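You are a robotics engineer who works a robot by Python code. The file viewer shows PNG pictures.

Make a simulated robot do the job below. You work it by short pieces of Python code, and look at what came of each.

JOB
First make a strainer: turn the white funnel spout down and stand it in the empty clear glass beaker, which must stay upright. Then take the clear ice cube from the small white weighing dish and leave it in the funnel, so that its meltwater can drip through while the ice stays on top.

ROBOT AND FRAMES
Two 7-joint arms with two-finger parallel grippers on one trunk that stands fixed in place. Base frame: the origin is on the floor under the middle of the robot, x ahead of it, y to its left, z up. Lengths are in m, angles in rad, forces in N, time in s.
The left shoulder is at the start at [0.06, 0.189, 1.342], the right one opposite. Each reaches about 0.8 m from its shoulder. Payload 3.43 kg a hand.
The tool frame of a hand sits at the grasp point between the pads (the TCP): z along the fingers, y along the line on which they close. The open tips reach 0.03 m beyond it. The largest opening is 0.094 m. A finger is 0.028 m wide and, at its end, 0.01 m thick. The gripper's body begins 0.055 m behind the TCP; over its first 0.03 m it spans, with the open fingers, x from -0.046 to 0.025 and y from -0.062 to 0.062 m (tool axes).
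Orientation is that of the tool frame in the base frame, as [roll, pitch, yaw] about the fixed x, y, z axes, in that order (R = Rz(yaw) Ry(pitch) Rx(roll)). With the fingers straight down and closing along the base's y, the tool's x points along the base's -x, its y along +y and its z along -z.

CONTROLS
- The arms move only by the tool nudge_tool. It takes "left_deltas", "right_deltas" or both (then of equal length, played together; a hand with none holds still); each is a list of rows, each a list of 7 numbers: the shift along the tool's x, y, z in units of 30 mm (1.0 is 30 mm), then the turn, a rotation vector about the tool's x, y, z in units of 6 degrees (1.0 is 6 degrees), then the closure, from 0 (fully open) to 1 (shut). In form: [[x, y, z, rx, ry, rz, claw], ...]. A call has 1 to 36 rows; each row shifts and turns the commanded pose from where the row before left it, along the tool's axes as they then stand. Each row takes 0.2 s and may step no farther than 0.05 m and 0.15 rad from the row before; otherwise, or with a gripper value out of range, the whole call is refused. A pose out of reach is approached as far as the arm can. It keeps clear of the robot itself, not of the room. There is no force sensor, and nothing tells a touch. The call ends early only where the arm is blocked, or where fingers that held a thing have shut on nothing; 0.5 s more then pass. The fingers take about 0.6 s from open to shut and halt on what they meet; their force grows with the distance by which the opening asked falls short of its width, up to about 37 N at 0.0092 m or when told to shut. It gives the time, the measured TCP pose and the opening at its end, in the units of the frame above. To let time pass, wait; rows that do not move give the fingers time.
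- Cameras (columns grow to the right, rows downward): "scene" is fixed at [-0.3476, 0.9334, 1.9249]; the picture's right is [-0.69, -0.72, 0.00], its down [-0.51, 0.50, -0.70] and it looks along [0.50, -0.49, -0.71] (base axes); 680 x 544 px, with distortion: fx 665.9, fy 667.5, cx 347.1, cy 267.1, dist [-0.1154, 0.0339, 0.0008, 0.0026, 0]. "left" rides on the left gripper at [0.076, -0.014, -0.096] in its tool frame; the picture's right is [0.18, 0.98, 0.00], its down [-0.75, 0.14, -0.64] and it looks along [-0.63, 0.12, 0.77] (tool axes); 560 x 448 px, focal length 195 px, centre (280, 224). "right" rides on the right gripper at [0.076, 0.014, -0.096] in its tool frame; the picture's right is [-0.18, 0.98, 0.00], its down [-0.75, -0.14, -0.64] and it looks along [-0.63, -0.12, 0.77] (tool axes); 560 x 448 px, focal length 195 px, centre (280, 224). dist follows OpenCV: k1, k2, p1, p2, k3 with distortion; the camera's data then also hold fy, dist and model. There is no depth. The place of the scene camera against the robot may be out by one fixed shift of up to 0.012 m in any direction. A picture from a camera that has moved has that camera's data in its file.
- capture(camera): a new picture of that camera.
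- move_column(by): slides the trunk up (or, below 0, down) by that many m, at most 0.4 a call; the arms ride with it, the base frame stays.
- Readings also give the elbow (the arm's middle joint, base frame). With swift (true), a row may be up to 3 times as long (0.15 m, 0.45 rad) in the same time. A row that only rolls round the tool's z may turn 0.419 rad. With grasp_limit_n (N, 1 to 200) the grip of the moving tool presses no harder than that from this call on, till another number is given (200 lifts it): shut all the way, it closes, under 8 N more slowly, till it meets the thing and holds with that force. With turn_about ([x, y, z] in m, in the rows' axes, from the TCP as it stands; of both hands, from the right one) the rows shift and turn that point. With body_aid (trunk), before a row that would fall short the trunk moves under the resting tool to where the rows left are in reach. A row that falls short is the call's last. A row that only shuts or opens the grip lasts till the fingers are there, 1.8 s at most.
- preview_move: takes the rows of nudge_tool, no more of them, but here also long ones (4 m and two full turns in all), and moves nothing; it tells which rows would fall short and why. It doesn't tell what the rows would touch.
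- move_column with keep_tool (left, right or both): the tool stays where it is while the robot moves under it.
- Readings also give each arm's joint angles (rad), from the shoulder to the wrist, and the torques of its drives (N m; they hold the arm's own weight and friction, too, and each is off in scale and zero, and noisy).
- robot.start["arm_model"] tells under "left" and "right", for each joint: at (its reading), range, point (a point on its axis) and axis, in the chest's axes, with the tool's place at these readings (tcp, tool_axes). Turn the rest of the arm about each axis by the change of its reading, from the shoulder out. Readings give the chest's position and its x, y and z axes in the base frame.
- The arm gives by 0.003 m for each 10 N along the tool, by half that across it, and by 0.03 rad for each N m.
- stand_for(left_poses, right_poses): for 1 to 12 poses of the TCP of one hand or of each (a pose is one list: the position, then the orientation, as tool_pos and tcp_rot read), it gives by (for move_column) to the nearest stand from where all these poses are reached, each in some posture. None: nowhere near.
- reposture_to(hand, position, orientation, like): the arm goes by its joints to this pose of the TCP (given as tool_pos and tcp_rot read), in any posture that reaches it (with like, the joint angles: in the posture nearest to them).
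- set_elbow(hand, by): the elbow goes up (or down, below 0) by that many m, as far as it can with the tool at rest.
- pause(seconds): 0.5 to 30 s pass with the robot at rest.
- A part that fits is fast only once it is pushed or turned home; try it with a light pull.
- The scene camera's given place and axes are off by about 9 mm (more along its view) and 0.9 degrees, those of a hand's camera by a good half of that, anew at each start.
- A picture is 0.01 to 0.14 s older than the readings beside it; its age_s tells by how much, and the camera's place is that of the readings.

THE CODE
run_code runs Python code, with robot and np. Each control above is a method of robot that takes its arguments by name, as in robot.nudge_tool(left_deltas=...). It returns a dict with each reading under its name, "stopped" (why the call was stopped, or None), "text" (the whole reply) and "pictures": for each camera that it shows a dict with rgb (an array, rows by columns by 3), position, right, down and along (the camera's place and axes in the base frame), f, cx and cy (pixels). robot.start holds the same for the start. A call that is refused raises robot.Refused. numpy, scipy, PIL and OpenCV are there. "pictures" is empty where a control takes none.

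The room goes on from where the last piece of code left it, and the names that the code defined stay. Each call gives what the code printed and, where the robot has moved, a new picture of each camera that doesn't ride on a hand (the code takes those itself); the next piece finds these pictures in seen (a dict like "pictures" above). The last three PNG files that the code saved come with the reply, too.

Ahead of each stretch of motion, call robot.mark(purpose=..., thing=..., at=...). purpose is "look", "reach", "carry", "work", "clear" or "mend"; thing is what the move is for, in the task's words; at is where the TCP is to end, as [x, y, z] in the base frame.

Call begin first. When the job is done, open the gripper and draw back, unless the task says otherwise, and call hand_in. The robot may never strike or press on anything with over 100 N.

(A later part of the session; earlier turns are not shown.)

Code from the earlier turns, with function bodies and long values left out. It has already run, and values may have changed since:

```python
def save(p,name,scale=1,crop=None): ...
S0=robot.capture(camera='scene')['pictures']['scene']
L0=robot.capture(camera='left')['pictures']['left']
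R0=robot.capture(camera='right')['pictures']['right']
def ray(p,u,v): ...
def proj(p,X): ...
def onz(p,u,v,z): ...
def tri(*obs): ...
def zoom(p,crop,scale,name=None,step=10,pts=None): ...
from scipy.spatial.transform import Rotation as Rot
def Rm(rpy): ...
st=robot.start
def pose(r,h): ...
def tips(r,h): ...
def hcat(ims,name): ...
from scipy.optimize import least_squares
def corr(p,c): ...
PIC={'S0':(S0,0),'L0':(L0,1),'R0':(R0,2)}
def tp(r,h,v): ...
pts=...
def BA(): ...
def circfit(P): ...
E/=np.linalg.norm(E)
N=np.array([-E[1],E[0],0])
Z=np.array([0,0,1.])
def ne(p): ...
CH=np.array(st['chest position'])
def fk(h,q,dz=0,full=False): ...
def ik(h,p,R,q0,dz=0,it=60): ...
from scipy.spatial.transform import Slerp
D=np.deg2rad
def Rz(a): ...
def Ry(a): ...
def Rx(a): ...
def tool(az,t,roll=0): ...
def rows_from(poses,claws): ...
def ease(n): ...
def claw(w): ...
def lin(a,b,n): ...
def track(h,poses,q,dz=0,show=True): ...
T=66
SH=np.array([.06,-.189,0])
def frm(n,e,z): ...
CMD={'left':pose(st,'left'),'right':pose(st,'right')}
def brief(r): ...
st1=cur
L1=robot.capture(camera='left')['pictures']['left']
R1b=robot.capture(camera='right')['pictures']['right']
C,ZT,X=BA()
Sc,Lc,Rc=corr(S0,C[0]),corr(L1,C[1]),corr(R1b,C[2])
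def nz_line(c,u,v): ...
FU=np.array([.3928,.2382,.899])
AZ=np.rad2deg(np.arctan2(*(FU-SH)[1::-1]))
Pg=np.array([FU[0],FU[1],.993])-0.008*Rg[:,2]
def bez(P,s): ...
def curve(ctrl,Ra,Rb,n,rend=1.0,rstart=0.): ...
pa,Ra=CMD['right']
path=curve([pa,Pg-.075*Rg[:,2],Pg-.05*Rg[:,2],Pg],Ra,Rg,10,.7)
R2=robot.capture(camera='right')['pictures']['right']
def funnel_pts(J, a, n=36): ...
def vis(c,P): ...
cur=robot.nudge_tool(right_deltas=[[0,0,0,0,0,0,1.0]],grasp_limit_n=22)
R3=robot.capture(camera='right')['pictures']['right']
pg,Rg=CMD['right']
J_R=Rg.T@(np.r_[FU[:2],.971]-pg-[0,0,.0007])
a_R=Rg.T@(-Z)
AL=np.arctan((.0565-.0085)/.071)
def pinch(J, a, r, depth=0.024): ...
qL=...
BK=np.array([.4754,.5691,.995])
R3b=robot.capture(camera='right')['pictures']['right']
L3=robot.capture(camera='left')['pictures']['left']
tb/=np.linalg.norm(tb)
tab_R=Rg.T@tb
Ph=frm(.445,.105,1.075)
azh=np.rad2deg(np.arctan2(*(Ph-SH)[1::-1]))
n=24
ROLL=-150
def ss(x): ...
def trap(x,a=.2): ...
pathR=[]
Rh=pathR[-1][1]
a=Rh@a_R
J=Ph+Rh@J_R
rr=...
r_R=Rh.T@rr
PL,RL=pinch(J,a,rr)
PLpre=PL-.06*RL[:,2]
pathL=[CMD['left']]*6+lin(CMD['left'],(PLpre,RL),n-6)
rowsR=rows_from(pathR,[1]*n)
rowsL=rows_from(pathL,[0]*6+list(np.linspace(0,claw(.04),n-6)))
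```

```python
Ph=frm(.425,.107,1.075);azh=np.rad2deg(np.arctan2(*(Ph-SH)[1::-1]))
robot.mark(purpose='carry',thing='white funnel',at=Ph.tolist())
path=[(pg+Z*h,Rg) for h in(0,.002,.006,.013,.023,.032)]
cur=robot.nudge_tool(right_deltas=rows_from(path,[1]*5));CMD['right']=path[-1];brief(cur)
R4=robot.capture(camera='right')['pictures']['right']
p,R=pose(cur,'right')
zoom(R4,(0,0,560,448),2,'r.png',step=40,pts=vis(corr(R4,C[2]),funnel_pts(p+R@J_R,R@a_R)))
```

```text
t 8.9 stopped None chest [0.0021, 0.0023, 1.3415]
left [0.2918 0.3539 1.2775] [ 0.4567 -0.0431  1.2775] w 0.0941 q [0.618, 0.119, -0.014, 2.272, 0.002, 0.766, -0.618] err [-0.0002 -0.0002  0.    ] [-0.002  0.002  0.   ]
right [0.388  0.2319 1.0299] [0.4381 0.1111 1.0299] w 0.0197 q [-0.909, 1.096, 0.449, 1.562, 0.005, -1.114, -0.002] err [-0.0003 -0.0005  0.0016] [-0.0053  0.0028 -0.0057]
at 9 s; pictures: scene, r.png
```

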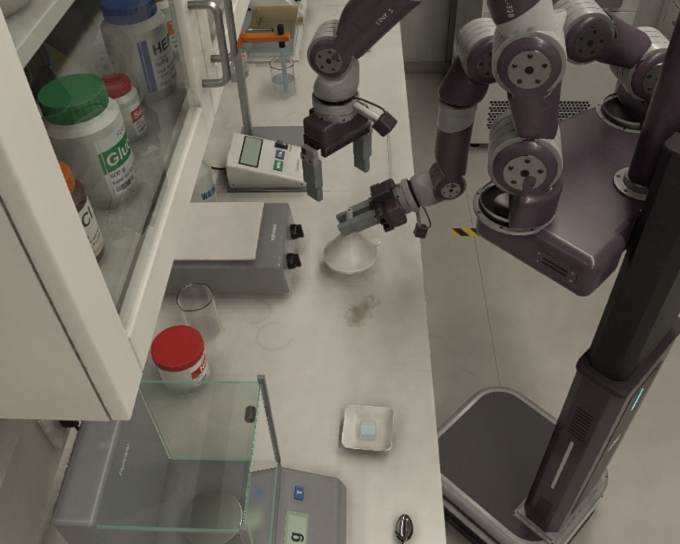

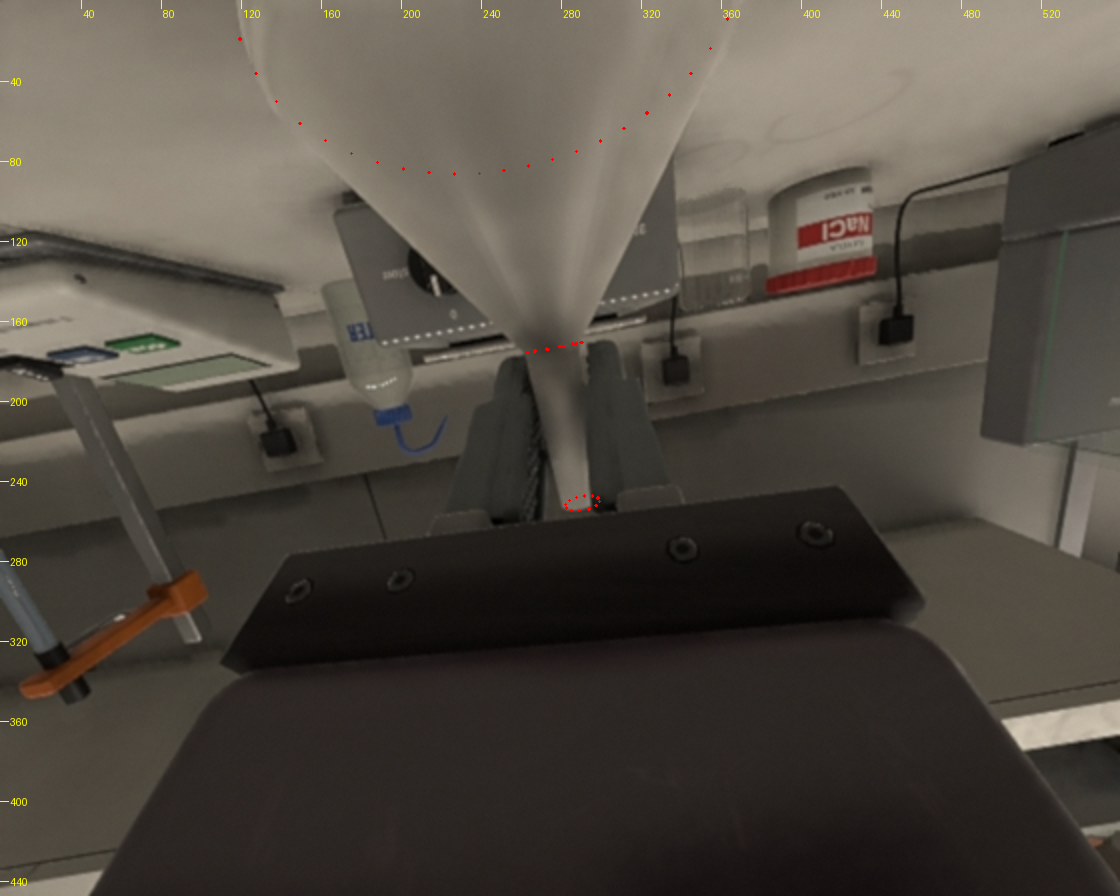

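```python
n=23;p1=CMD['right'][0];pathR=[]
for u in np.linspace(0,1,n+1):
    s1=ss(u/.5);s2=float(trap(u,.17))
    pathR.append((p1+(Ph-p1)*s1,tool(AZ+(azh-AZ)*s1,T+(94-T)*s2,ROLL*s2)))
print(min(funnel_pts(p+R@J_R,R@a_R)[:,2].min() for p,R in pathR),max((funnel_pts(p+R@J_R,R@a_R)@N).max() for p,R in pathR))
Rh=pathR[-1][1];a=Rh@a_R;J=Ph+Rh@J_R
PL,RL=pinch(J,a,Rh@r_R);print(ne(PL),[ne(v) for v in RL.T])
PLpre=PL-.055*RL[:,2]
pathL=[CMD['left']]*6+lin(CMD['left'],(PLpre,RL),n-6)
track('left',pathL[5::6]+[(PL,RL)],cur['left_joint angles'])
rowsR=rows_from(pathR,[1]*n);rowsL=rows_from(pathL,[0]*6+list(np.linspace(0,claw(.04),n-6)))
pv=robot.preview_move(right_deltas=rowsR,left_deltas=rowsL)['text'];print(pv)
if 'every row' in pv:
    robot.mark(purpose='work',thing='white funnel',at=Ph.tolist())
    cur=robot.nudge_tool(right_deltas=rowsR,left_deltas=rowsL);CMD['right']=pathR[-1];CMD['left']=pathL[-1];brief(cur)
    R5=robot.capture(camera='right')['pictures']['right'];L5=robot.capture(camera='left')['pictures']['left'];S5=robot.capture(camera='scene')['pictures']['scene'];st5=cur
    p,R=pose(cur,'right');F=funnel_pts(p+R@J_R,R@a_R)
    zoom(R5,(0,0,560,448),2,'r.png',step=40,pts=vis(corr(R5,C[2]),np.r_[F,tips(cur,'left')]))
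    zoom(L5,(0,0,560,448),2,'l.png',step=40,pts=vis(corr(L5,C[1]),np.r_[F,tips(cur,'right')]))
    zoom(S5,(280,60,440,240),6,'s.png',pts=vis(Sc,np.r_[F,tips(cur,'right'),tips(cur,'left')]))
```

```text
0.9313 0.5317842213355218
[0.448  0.1044 1.1907] [array([-0.8063,  0.5805,  0.1137]), array([-0.5834, -0.8122,  0.0097]), array([-0.098 ,  0.0585, -0.9935])]
[ 0.62  0.13 -0.01  2.27  0.    0.76 -0.62] 0.0 tcp [ 0.457 -0.043  1.278] wr [ 0.457 -0.043  1.482] el [ 0.248 -0.079  1.655]
[ 0.51  0.17 -0.01  2.23  0.01  0.77 -0.19] 0.0 tcp [ 0.456 -0.01   1.27 ] wr [ 0.462 -0.01   1.475] el [ 0.261 -0.067  1.65 ]
[ 0.34  0.28 -0.    2.14  0.08  0.79  0.59] 0.0 tcp [0.454 0.057 1.255] wr [0.471 0.052 1.459] el [ 0.286 -0.038  1.639]
[ 0.24  0.36 -0.01  2.07  0.14  0.78  1.06] 0.0 tcp [0.453 0.101 1.245] wr [0.474 0.089 1.449] el [ 0.299 -0.017  1.629]
[0.23 0.44 0.07 2.09 0.18 0.6  1.03] 0.0 tcp [0.448 0.104 1.191] wr [0.468 0.092 1.394] el [0.325 0.003 1.609]
every row is in reach
t 14.7 stopped None chest [0.0027, 0.0021, 1.3415]
left [0.3888 0.2471 1.2452] [0.4495 0.101  1.2452] w 0.0402 q [0.236, 0.325, 0.024, 2.065, 0.14, 0.78, 1.075] err [-0.003  -0.0026 -0.0001] [ 0.0016 -0.0024  0.0027]
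right [0.3766 0.2251 1.0754] [0.4253 0.1079 1.0754] w 0.0197 q [-0.918, 1.223, 0.525, 1.466, -0.003, -1.717, -2.616] err [ 0.0008 -0.0004  0.0004] [0.0024 0.0004 0.0037]
at 15 s; pictures: scene, r.png, l.png, s.png
```

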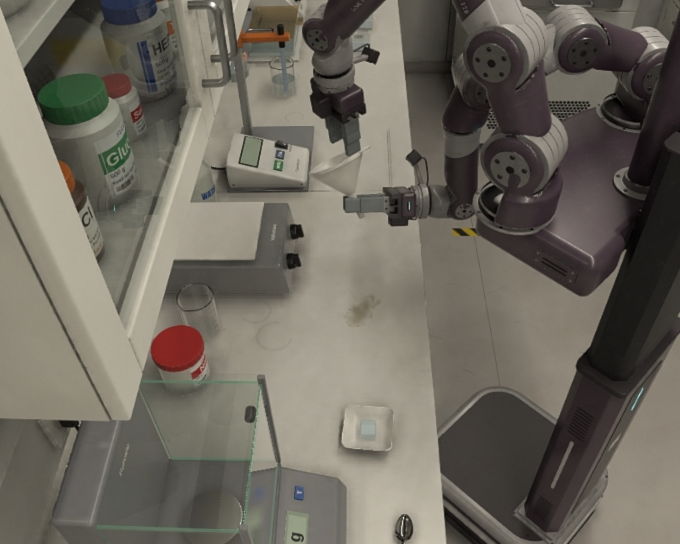

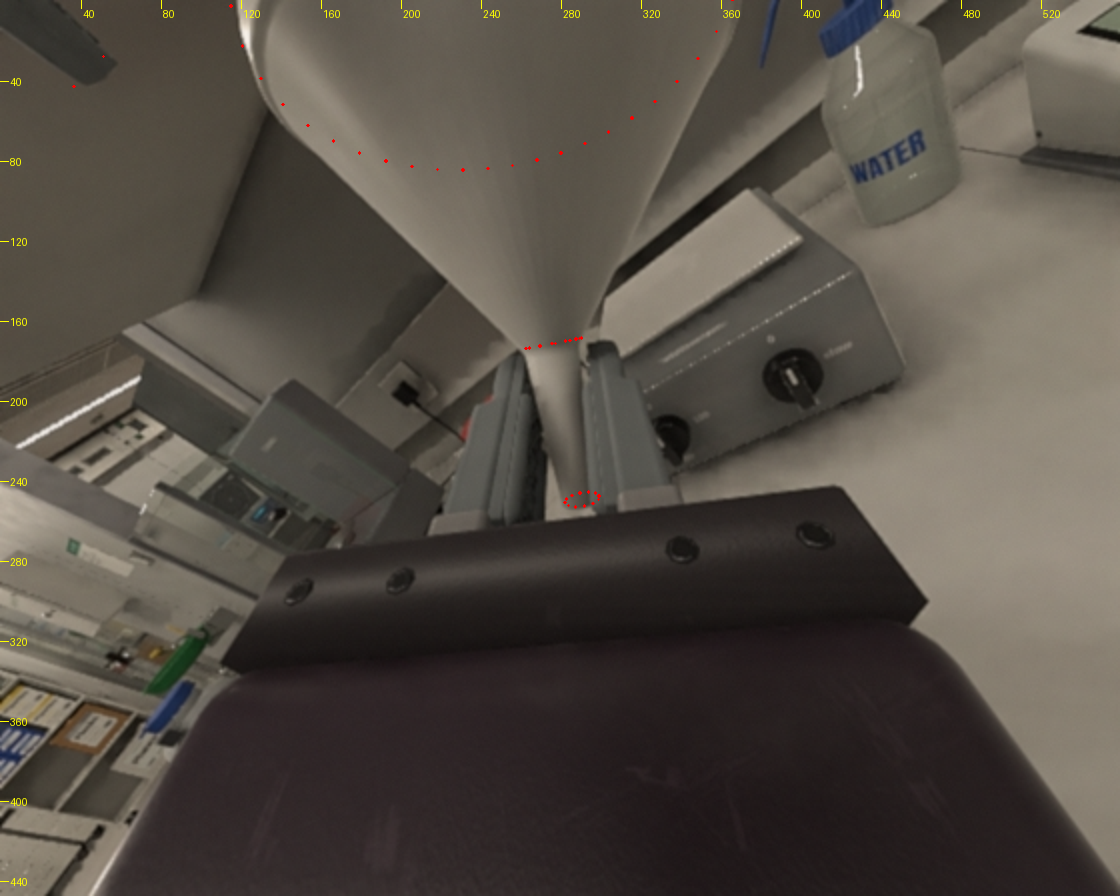

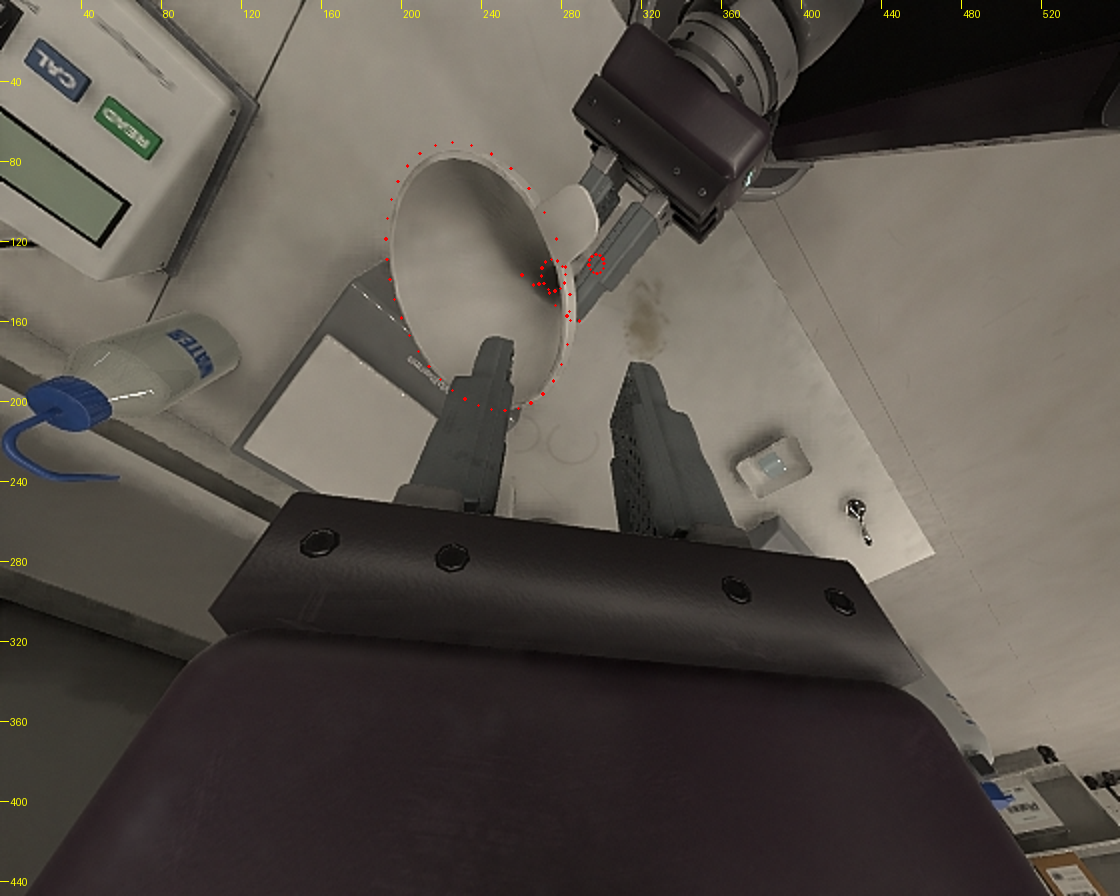

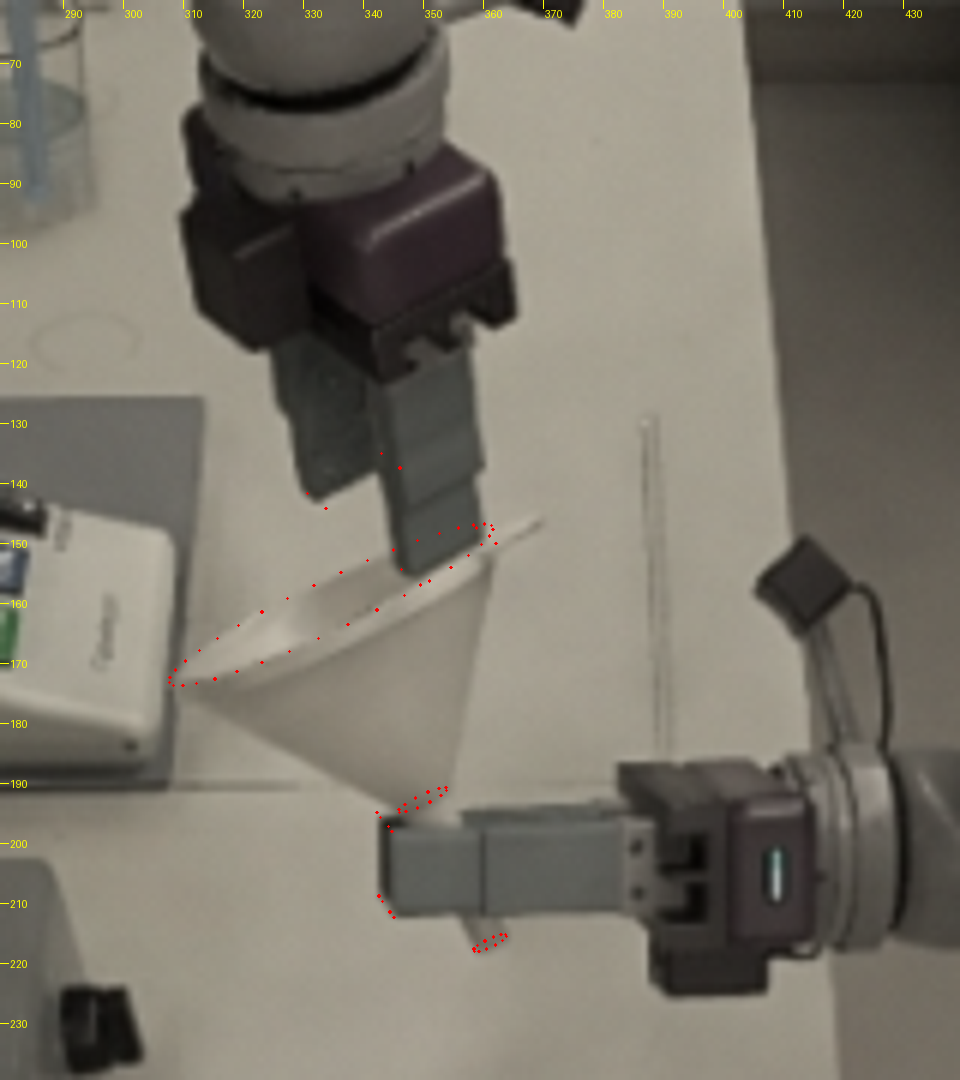

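```python
for h,cs in(('left',[(L0,st),(L1,st1),(L5,st5)]),('right',[(R0,st),(R1b,st1),(R5,st5)])):
    for c,s in cs:
        p,R=pose(s,h);print(h,R.T@(c['position']-p),R.T@c['right'],R.T@c['along'],fk(h,s[h+'_joint angles'],s['chest position'][2]-CH[2])[0]-p)
zoom(L5,(180,60,340,230),7,'l.png')
zoom(L5,(355,205,420,260),12,'a.png')
```

```text
left [ 0.0774 -0.0129 -0.0952] [0.1838 0.983  0.0012] [-0.632   0.1172  0.7659] [-0.0015 -0.0009  0.0015]
left [ 0.0776 -0.013  -0.095 ] [0.1838 0.983  0.0005] [-0.6328  0.118   0.7652] [-0.0015 -0.0014  0.0018]
left [ 0.0735 -0.0157 -0.0951] [ 0.1842  0.9829 -0.0016] [-0.6321  0.1197  0.7656] [0.0006 0.0006 0.0018]
right [ 0.0754  0.0138 -0.0953] [-0.1826  0.9832 -0.0023] [-0.6306 -0.1153  0.7675] [ 0.0002 -0.0004  0.0024]
right [ 0.0778  0.0136 -0.0965] [-0.1841  0.9829  0.0001] [-0.6312 -0.1182  0.7666] [-0.0003 -0.0009  0.0031]
right [ 0.0754  0.0134 -0.0967] [-0.1841  0.9829 -0.0031] [-0.6311 -0.1157  0.767 ] [-0.0014 -0.001   0.0013]
at 15 s; pictures: l.png, a.png
```

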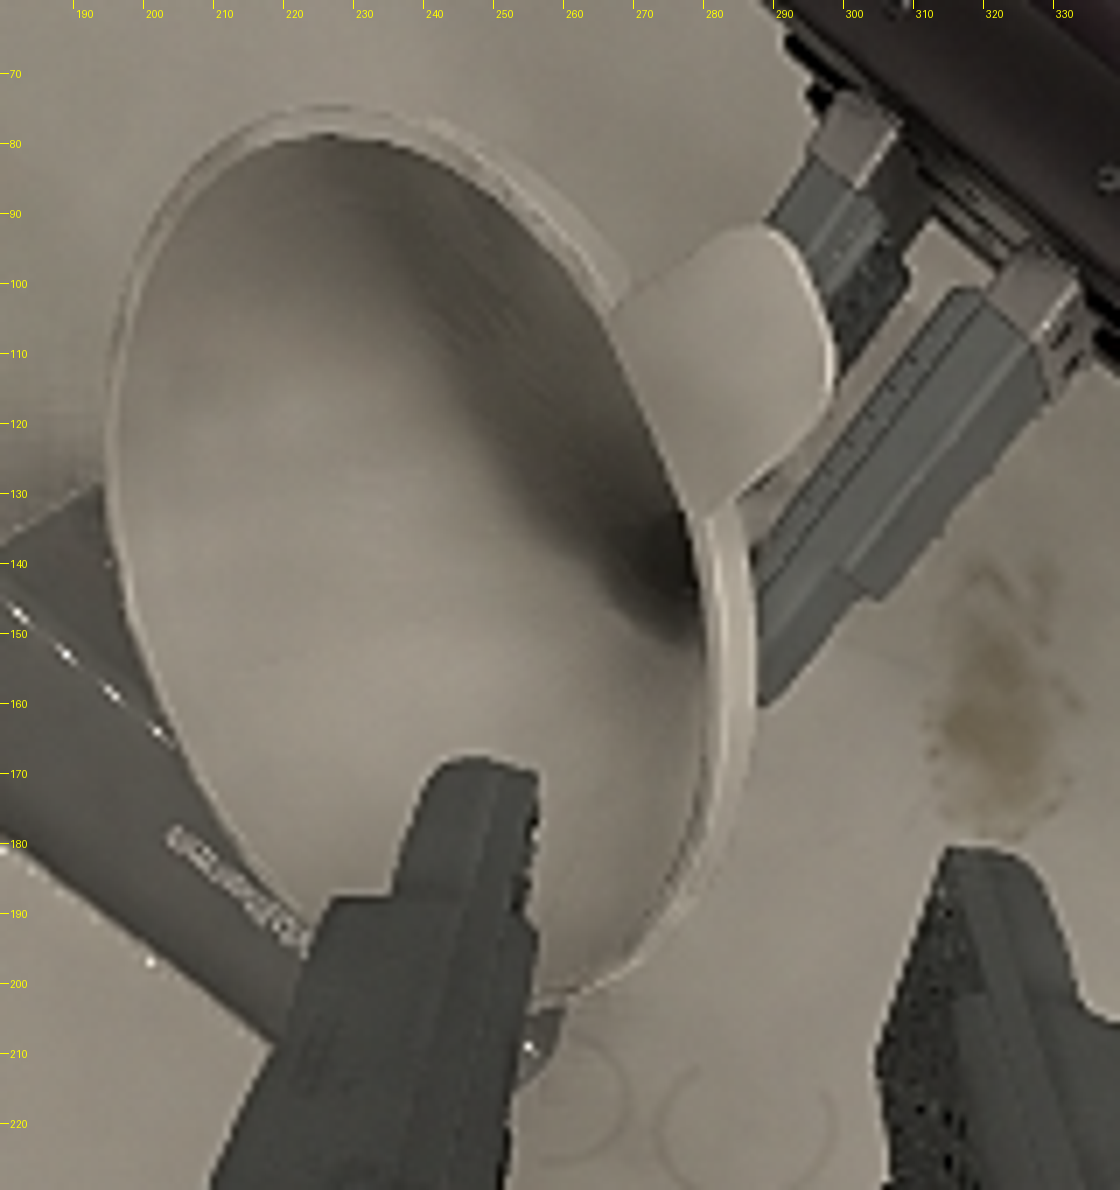

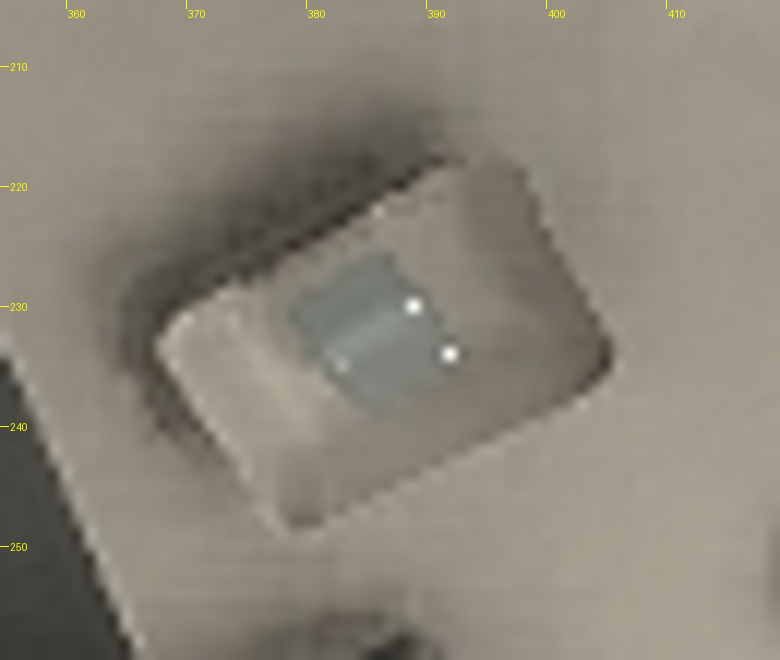

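```python
def orth(A):U,_,Vt=np.linalg.svd(A);return U@Vt
MNT={}
for h,s in(('left',1),('right',-1)):
    rt=np.array([.1838*s,.983,0]);al=np.array([-.6317,.1181*s,.7662]);MNT[h]=(np.array([.076,-.014*s,-.096]),orth(np.stack([rt,np.cross(al,rt),al],1)))
def cpose(c,h):
    R=orth(np.stack([c['right'],c['down'],c['along']],1))@MNT[h][1].T
    return c['position']-R@MNT[h][0],R
def ct(c,h,v):p,R=cpose(c,h);return p+R@np.array(v)
def ctips(c,h,w):return np.array([ct(c,h,[x,s*y,0.03]) for s in(-1,1) for y in (w/2,w/2+0.01) for x in(-0.014,0.014)])
PIC.update(L5=(L5,1),R5=(R5,2))
w=.047
known=[('L0',ct(L0,'left',v),uv) for v,uv in [((-.014,-w,.03),(216.7,196.5)),((.014,-w,.03),(216.2,162.8)),((-.014,w,.03),(336.5,215.7)),((.014,w,.03),(350.3,186.5))]]
known+=[('R0',ct(R0,'right',v),uv) for v,uv in [((-.014,-w,.03),(227,215)),((.014,-w,.03),(213.7,185.5)),((-.014,w,.03),(346.8,196)),((.014,w,.03),(347.8,161.2))]]
known+=[('S0',ct(L0,'left',v),uv) for v,uv in [((-.014,-w,.03),(353.5,165.5)),((.014,-w,.03),(364.7,172.5)),((-.014,w+.01,.03),(306.6,194)),((.014,w+.01,.03),(317.5,201.7)),((.014,w,.03),(322.3,199))]]
known+=[('S0',ct(R0,'right',v),uv) for v,uv in [((-.014,w+.01,.03),(421.5,124.3)),((.014,w+.01,.03),(432.3,129.8)),((-.014,-w,.03),(455.3,104.5))]]
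known+=[('S0',ct(R1b,'right',v),uv) for v,uv in [((.014,-.03,.03),(366.3,195.7)),((.014,.04,.03),(366.5,217.3)),((-.014,.03,.03),(360.4,205.6))]]
known+=[('R1',ct(L1,'left',v),uv) for v,uv in [((-.014,.047,.03),(509.5,322.5)),((.014,.047,.03),(546.5,334))]]
known+=[('L5',ct(L5,'left',v),uv) for v,uv in [((.014,-.0201,.03),(256.8,169.7)),((.014,.0201,.03),(314.7,180.2)),((-.014,.0201,.03),(304.3,210.5))]]
known+=[('S0',ct(L5,'left',(-.014,-.0201,.03)),(332,143.3))]
pts['T_ring1'].append(('L5',286,221));
pts['plate2'].append(('L5',163.5,166.5));pts['plate2'].append(('R5',400.5,118))
pts['ice_a']=[('S0',374.3,420.7),('L5',389,230)];pts['ice_b']=[('S0',374.3,433.7),('L5',392,234)]
C,ZT,X=BA()
for k,v in X.items():print(k,v,ne(v))
print([ (k,(proj(corr(PIC[k][0],C[PIC[k][1]]),P)[0]-uv).round(1).tolist()) for k,P,uv in known])
Sc=corr(S0,C[0]);Lc=corr(L5,C[1]);Rc=corr(R5,C[2])
inner=[(227,78.7),(215,81.5),(205,89.5),(199,101),(196.3,120),(197.5,140),(202,158),(210,177),(259,201),(269,196),(277,183),(280.3,165),(280,145),(277,130),(267,105),(256,92),(242,82)]
p,R=cpose(R5,'right');J0=p+R@J_R;a0=R@a_R
def onplane(c,u,v,P,a):o,d=ray(c,u,v);return o+d*((P-o)@a)/(d@a)
def fitrim(obs,M0,a0,r0,sr=.001,sp=.004,sa=.03):
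    def res(x):
        a=a0+x[3:6];a=a/np.linalg.norm(a);M=M0+x[:3]
        u=np.cross(a,[.3,.5,.1]);u/=np.linalg.norm(u);v=np.cross(a,u);th=np.linspace(0,2*np.pi,721)
        out=[]
        for c,uvs,dr in obs:
            Q=proj(c,M+(x[6]+dr)*(np.outer(np.cos(th),u)+np.outer(np.sin(th),v)))
            for q in np.array(uvs,float):
                i=np.argmin(((Q[:-1]-q)**2).sum(1));t=Q[i+1]-Q[i];t/=np.linalg.norm(t);d=q-Q[i];out.append((t[0]*d[1]-t[1]*d[0])/.6)
        return np.r_[out,x[:3]/sp,x[3:6]/sa,(x[6]-r0)/sr]
    s=least_squares(res,np.r_[np.zeros(6),r0],diff_step=None,x_scale=.01)
    a=a0+s.x[3:6];print('fit',s.x,'rms',np.sqrt(np.mean(s.fun**2)))
    return M0+s.x[:3],a/np.linalg.norm(a),s.x[6]
M,a,ri=fitrim([(Lc,inner,0)],J0+a0*.073,a0,.055,sp=.002)
pl,Rl=cpose(L5,'left')
for MM,aa in((J0+a0*.073,a0),(M,a)):
    r_=R@r_R;r_-=aa*(aa@r_);r_/=np.linalg.norm(r_);print(Rl.T@(MM+r_*ri-pl),Rl.T@aa)
```

```text
[[-0.001   0.0035  0.0071  0.0041 -0.0129  0.0191]
 [-0.0013  0.0011  0.0024 -0.0052 -0.0032 -0.0066]
 [-0.0008  0.0021  0.0027 -0.0038 -0.003   0.0071]] table 0.8978609740884788 rms 0.7512935939417574 5.096715640102758
plate1 [0.4692 0.4252 0.9982] [0.6324 0.0322 0.9982]
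plate2 [0.5929 0.3007 0.9984] [0.6315 0.2077 0.9984]
body1 [0.4275 0.3979 0.9847] [0.5836 0.0219 0.9847]
body2 [0.5679 0.2582 0.9834] [0.5838 0.22   0.9834]
bot1 [0.4195 0.3893 0.9129] [0.5719 0.0223 0.9129]
T_speck [0.4448 0.5396 0.8979] [ 0.6962 -0.0658  0.8979]
T_ring1 [0.3603 0.4784 0.8979] [ 0.5931 -0.0825  0.8979]
T_ring2 [0.436  0.4635 0.8979] [ 0.6361 -0.0184  0.8979]
T_seam [ 0.4652 -0.0517  0.8978] [0.2917 0.366  0.8978]
spout [0.4622 0.2024 1.0243] [0.4696 0.1845 1.0243]
tab [0.4423 0.1283 0.8995] [0.4031 0.2227 0.8995]
spoutN [0.3926 0.2385 1.0236] [0.4461 0.1098 1.0236]
juncN [0.3921 0.238  0.9706] [0.4453 0.1098 0.9706]
tabN [0.3793 0.1598 0.8917] [0.3809 0.1559 0.8917]
ice_a [0.0784 0.4877 0.9208] [ 0.4008 -0.2887  0.9208]
ice_b [0.0622 0.5042 0.9168] [ 0.401  -0.3118  0.9168]
[('L0', [0.8, 1.0]), ('L0', [0.6, -0.6]), ('L0', [-0.6, 0.6]), ('L0', [-0.1, -0.3]), ('R0', [0.9, 0.4]), ('R0', [0.2, -0.4]), ('R0', [-0.1, 0.3]), ('R0', [-0.0, -0.5]), ('S0', [-0.6, 0.1]), ('S0', [0.1, 0.2]), ('S0', [-0.1, -0.1]), ('S0', [0.8, 0.1]), ('S0', [0.6, -0.2]), ('S0', [-0.2, -0.2]), ('S0', [-0.1, -0.1]), ('S0', [-0.5, -0.5]), ('S0', [0.3, 0.4]), ('S0', [0.0, 0.2]), ('S0', [0.6, -0.7]), ('R1', [0.2, 3.7]), ('R1', [-0.4, 4.1]), ('L5', [0.4, -0.3]), ('L5', [-0.5, -0.5]), ('L5', [-0.6, 0.7]), ('S0', [0.2, 0.8])]
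fit [-0.0014  0.0004 -0.0008  0.0068 -0.0174 -0.0053  0.0544] rms 0.7886650588465844
[ 0.0004 -0.0033  0.0598] [ 0.0005 -0.562  -0.8271]
[ 0.0002 -0.0023  0.0601] [ 0.016  -0.5717 -0.8203]
at 15 s; pictures: none, as the robot has not moved
```

```python
CMD['left']=(pl,Rl)
PL=pl+Rl@np.array([0,-.0017,.053])
path=lin((pl,Rl),(PL,Rl),6)
robot.mark(purpose='reach',thing='white funnel',at=PL.tolist())
cur=robot.nudge_tool(left_deltas=rows_from(path,np.linspace(claw(.04),claw(.026),6)));CMD['left']=path[-1];brief(cur)
L6=robot.capture(camera='left')['pictures']['left'];R6=robot.capture(camera='right')['pictures']['right']
print(cpose(L6,'left')[0]-PL)
def circ(M,a,r,n=48):
    u=np.cross(a,[.3,.5,.1]);u/=np.linalg.norm(u);v=np.cross(a,u);th=np.linspace(0,2*np.pi,n,endpoint=False)
    return M+r*(np.outer(np.cos(th),u)+np.outer(np.sin(th),v))
zoom(L6,(150,100,350,280),6,'l.png',pts=vis(corr(L6,C[1]),circ(M,a,ri)))
save(R6,'r.png',2)
```

```text
t 16.8 stopped None chest [0.0025, 0.0018, 1.3414]
left [0.3911 0.2419 1.1925] [0.4474 0.1063 1.1925] w 0.0255 q [0.218, 0.407, 0.101, 2.077, 0.171, 0.611, 1.052] err [ 0.0002 -0.0014  0.0011] [0.0029 0.0028 0.0012]
right [0.3766 0.2251 1.0753] [0.4253 0.1079 1.0753] w 0.0197 q [-0.918, 1.223, 0.525, 1.466, -0.003, -1.717, -2.616] err [ 0.0008 -0.0004  0.0003] [0.0024 0.0004 0.0037]
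[0.0001 0.0001 0.0001]
at 17 s; pictures: scene, l.png, r.png
```

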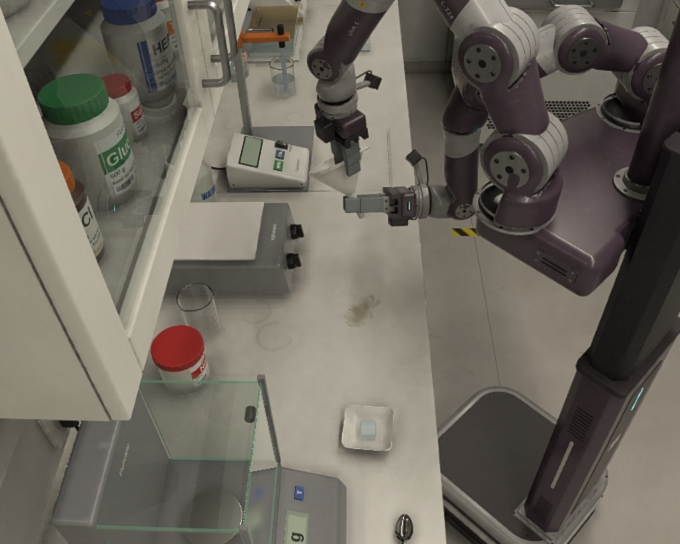

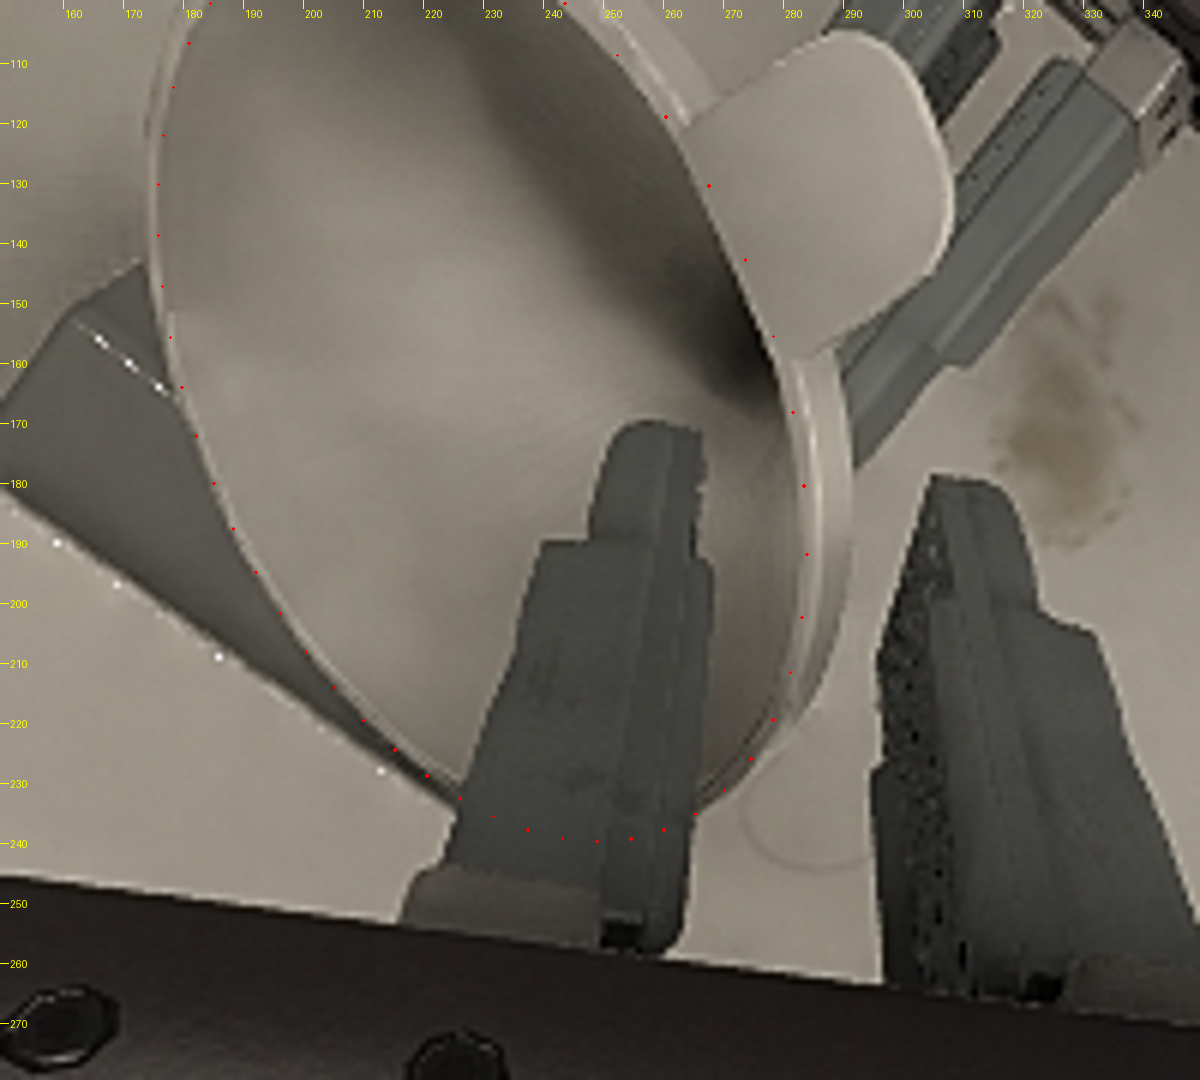

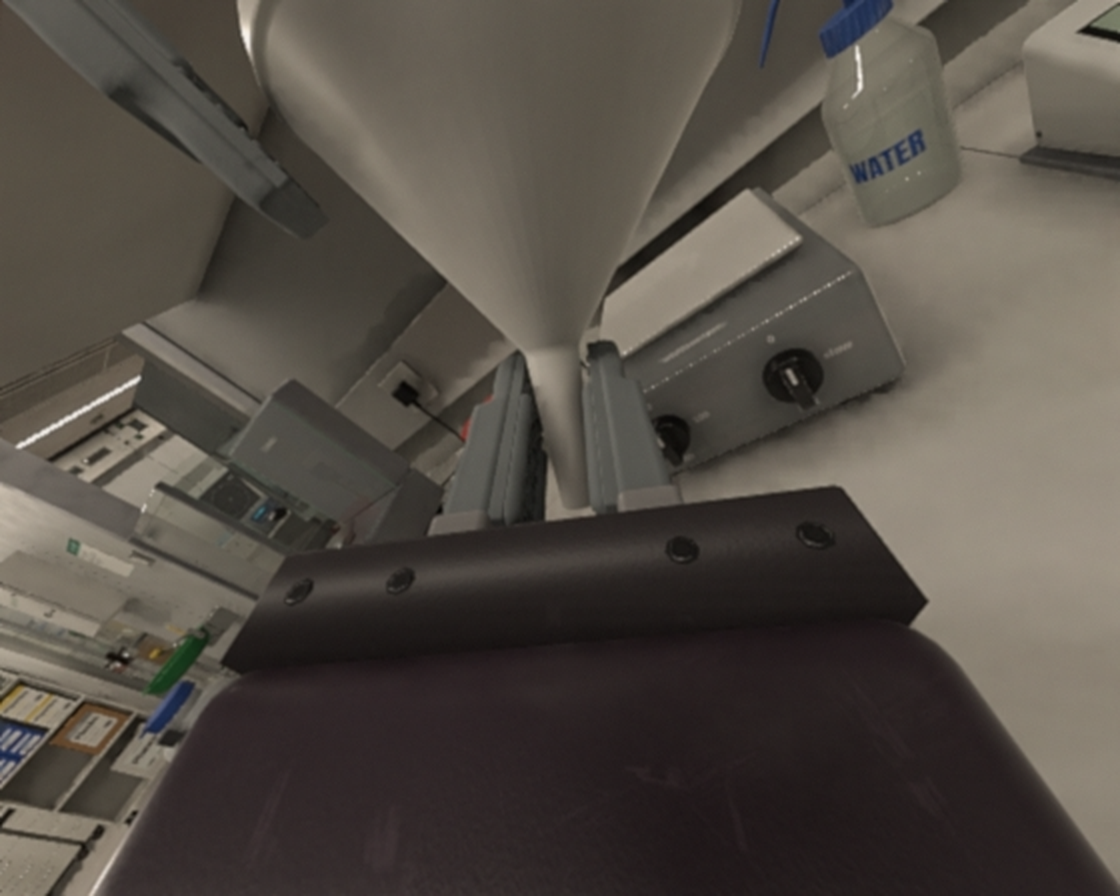

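```python
cur=robot.nudge_tool(left_deltas=[[0,0,0,0,0,0,1.0]],grasp_limit_n=22);brief(cur)
L7=robot.capture(camera='left')['pictures']['left'];R7=robot.capture(camera='right')['pictures']['right']
print(cpose(L7,'left')[0]-PL,cpose(R7,'right')[0]-cpose(R6,'right')[0])
zoom(L7,(150,100,350,280),6,'l.png',pts=vis(corr(L7,C[1]),circ(M,a,ri)))
save(R7,'r.png',2)
```

```text
t 18.5 stopped None chest [0.0024, 0.0018, 1.3414]
left [0.3909 0.2416 1.1927] [0.4471 0.1063 1.1927] w 0.006 q [0.218, 0.41, 0.101, 2.073, 0.173, 0.62, 1.051] err [ 0.     -0.0017  0.0013] [-0.0016  0.0065 -0.0001]
right [0.3768 0.2246 1.0757] [0.4251 0.1084 1.0757] w 0.0197 q [-0.916, 1.22, 0.527, 1.468, -0.003, -1.717, -2.618] err [ 0.001  -0.0009  0.0007] [0.0006 0.0008 0.0021]
[-0.0003  0.0008  0.0012] [-0.0002 -0.001  -0.0003]
at 19 s; pictures: scene, l.png, r.png
```

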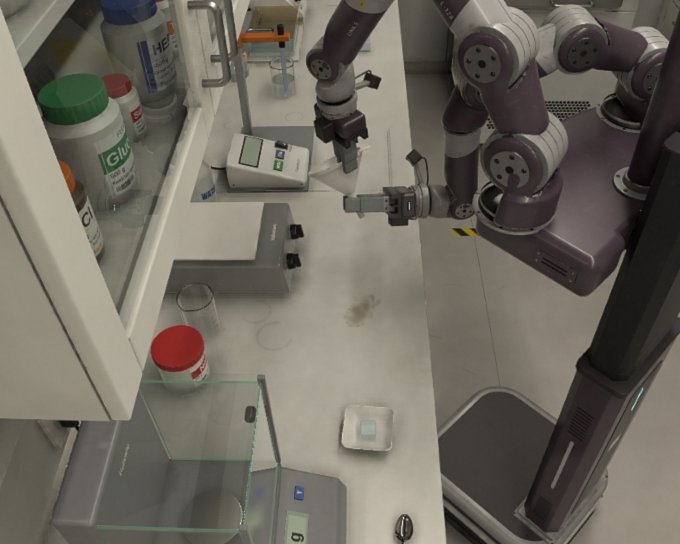

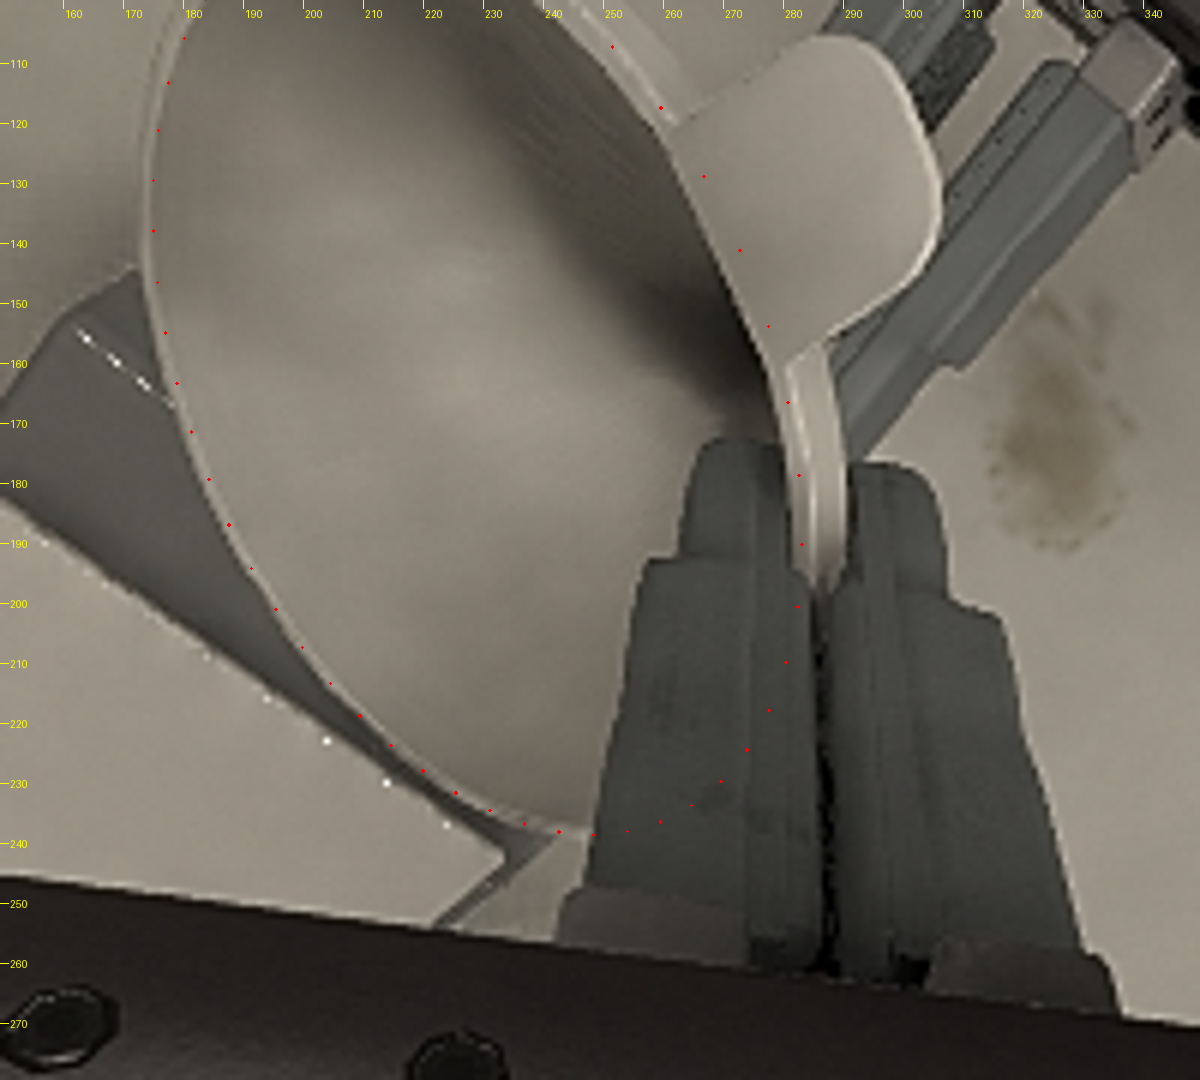

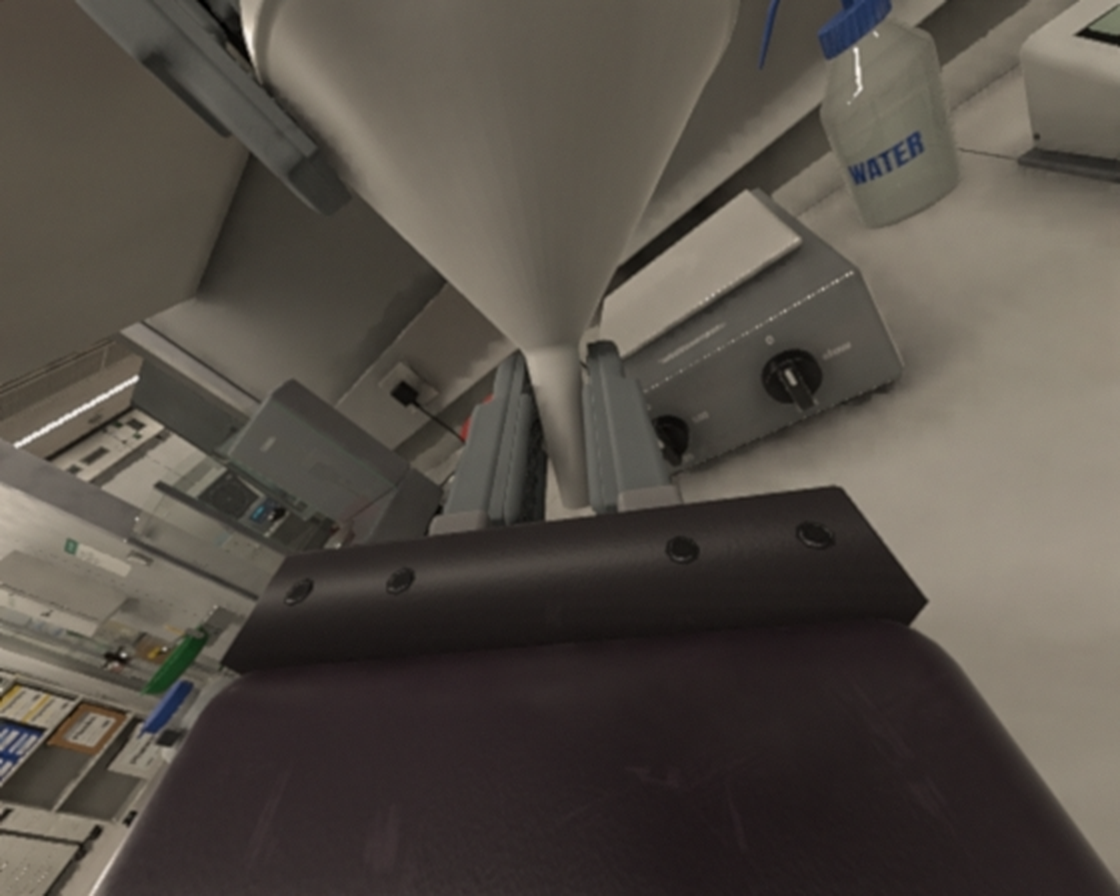

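```python
ph,Rh=CMD['right']
Pb=ph-.078*Rh[:,2]-Z*.015;Rb=tool(azh,86,ROLL)
path=lin((ph,Rh),(Pb,Rb),7)
track('right',path[::7],cur['right_joint angles'])
rows=[[0,0,0,0,0,0,claw(.05)]]+rows_from(path,[claw(.07),0,0,0,0,0,0])
pv=robot.preview_move(right_deltas=rows)['text'];print(pv)
if 'every row' in pv:
    robot.mark(purpose='clear',thing='white funnel',at=Pb.tolist())
    cur=robot.nudge_tool(right_deltas=rows);CMD['right']=path[-1];brief(cur)
    L8=robot.capture(camera='left')['pictures']['left'];R8=robot.capture(camera='right')['pictures']['right'];S8=robot.capture(camera='scene')['pictures']['scene']
    F=funnel_pts(M-a*.073,a)
    zoom(L8,(150,50,330,260),6,'l.png',pts=vis(corr(L8,C[1]),circ(M,a,ri)))
    zoom(R8,(160,0,400,270),5,'r.png',pts=vis(corr(R8,C[2]),np.r_[F,circ(BK,Z,.035,16)]))
    zoom(S8,(290,130,390,230),9,'s.png',pts=vis(Sc,F))
```

```text
[-0.92  1.23  0.52  1.45  0.   -1.71 -2.62] 0.0 tcp [0.425 0.107 1.075] wr [0.222 0.134 1.061] el [0.206 0.136 1.333]
[-0.92  1.15  0.66  1.66  0.   -1.82 -2.62] 0.0 tcp [0.348 0.117 1.055] wr [0.145 0.144 1.069] el [0.198 0.137 1.336]
every row is in reach
t 20.7 stopped None chest [0.0022, 0.0015, 1.3414]
left [0.3912 0.242  1.1926] [0.4476 0.1063 1.1926] w 0.0054 q [0.22, 0.408, 0.103, 2.075, 0.173, 0.613, 1.049] err [ 0.0003 -0.0013  0.0012] [0.0001 0.0042 0.0001]
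right [0.3284 0.1633 1.0549] [0.3475 0.1173 1.0549] w 0.0937 q [-0.918, 1.138, 0.667, 1.665, -0.002, -1.827, -2.618] err [-0.0002 -0.0003  0.0003] [-0.0018  0.0022 -0.0007]
at 21 s; pictures: scene, l.png, r.png, s.png
```

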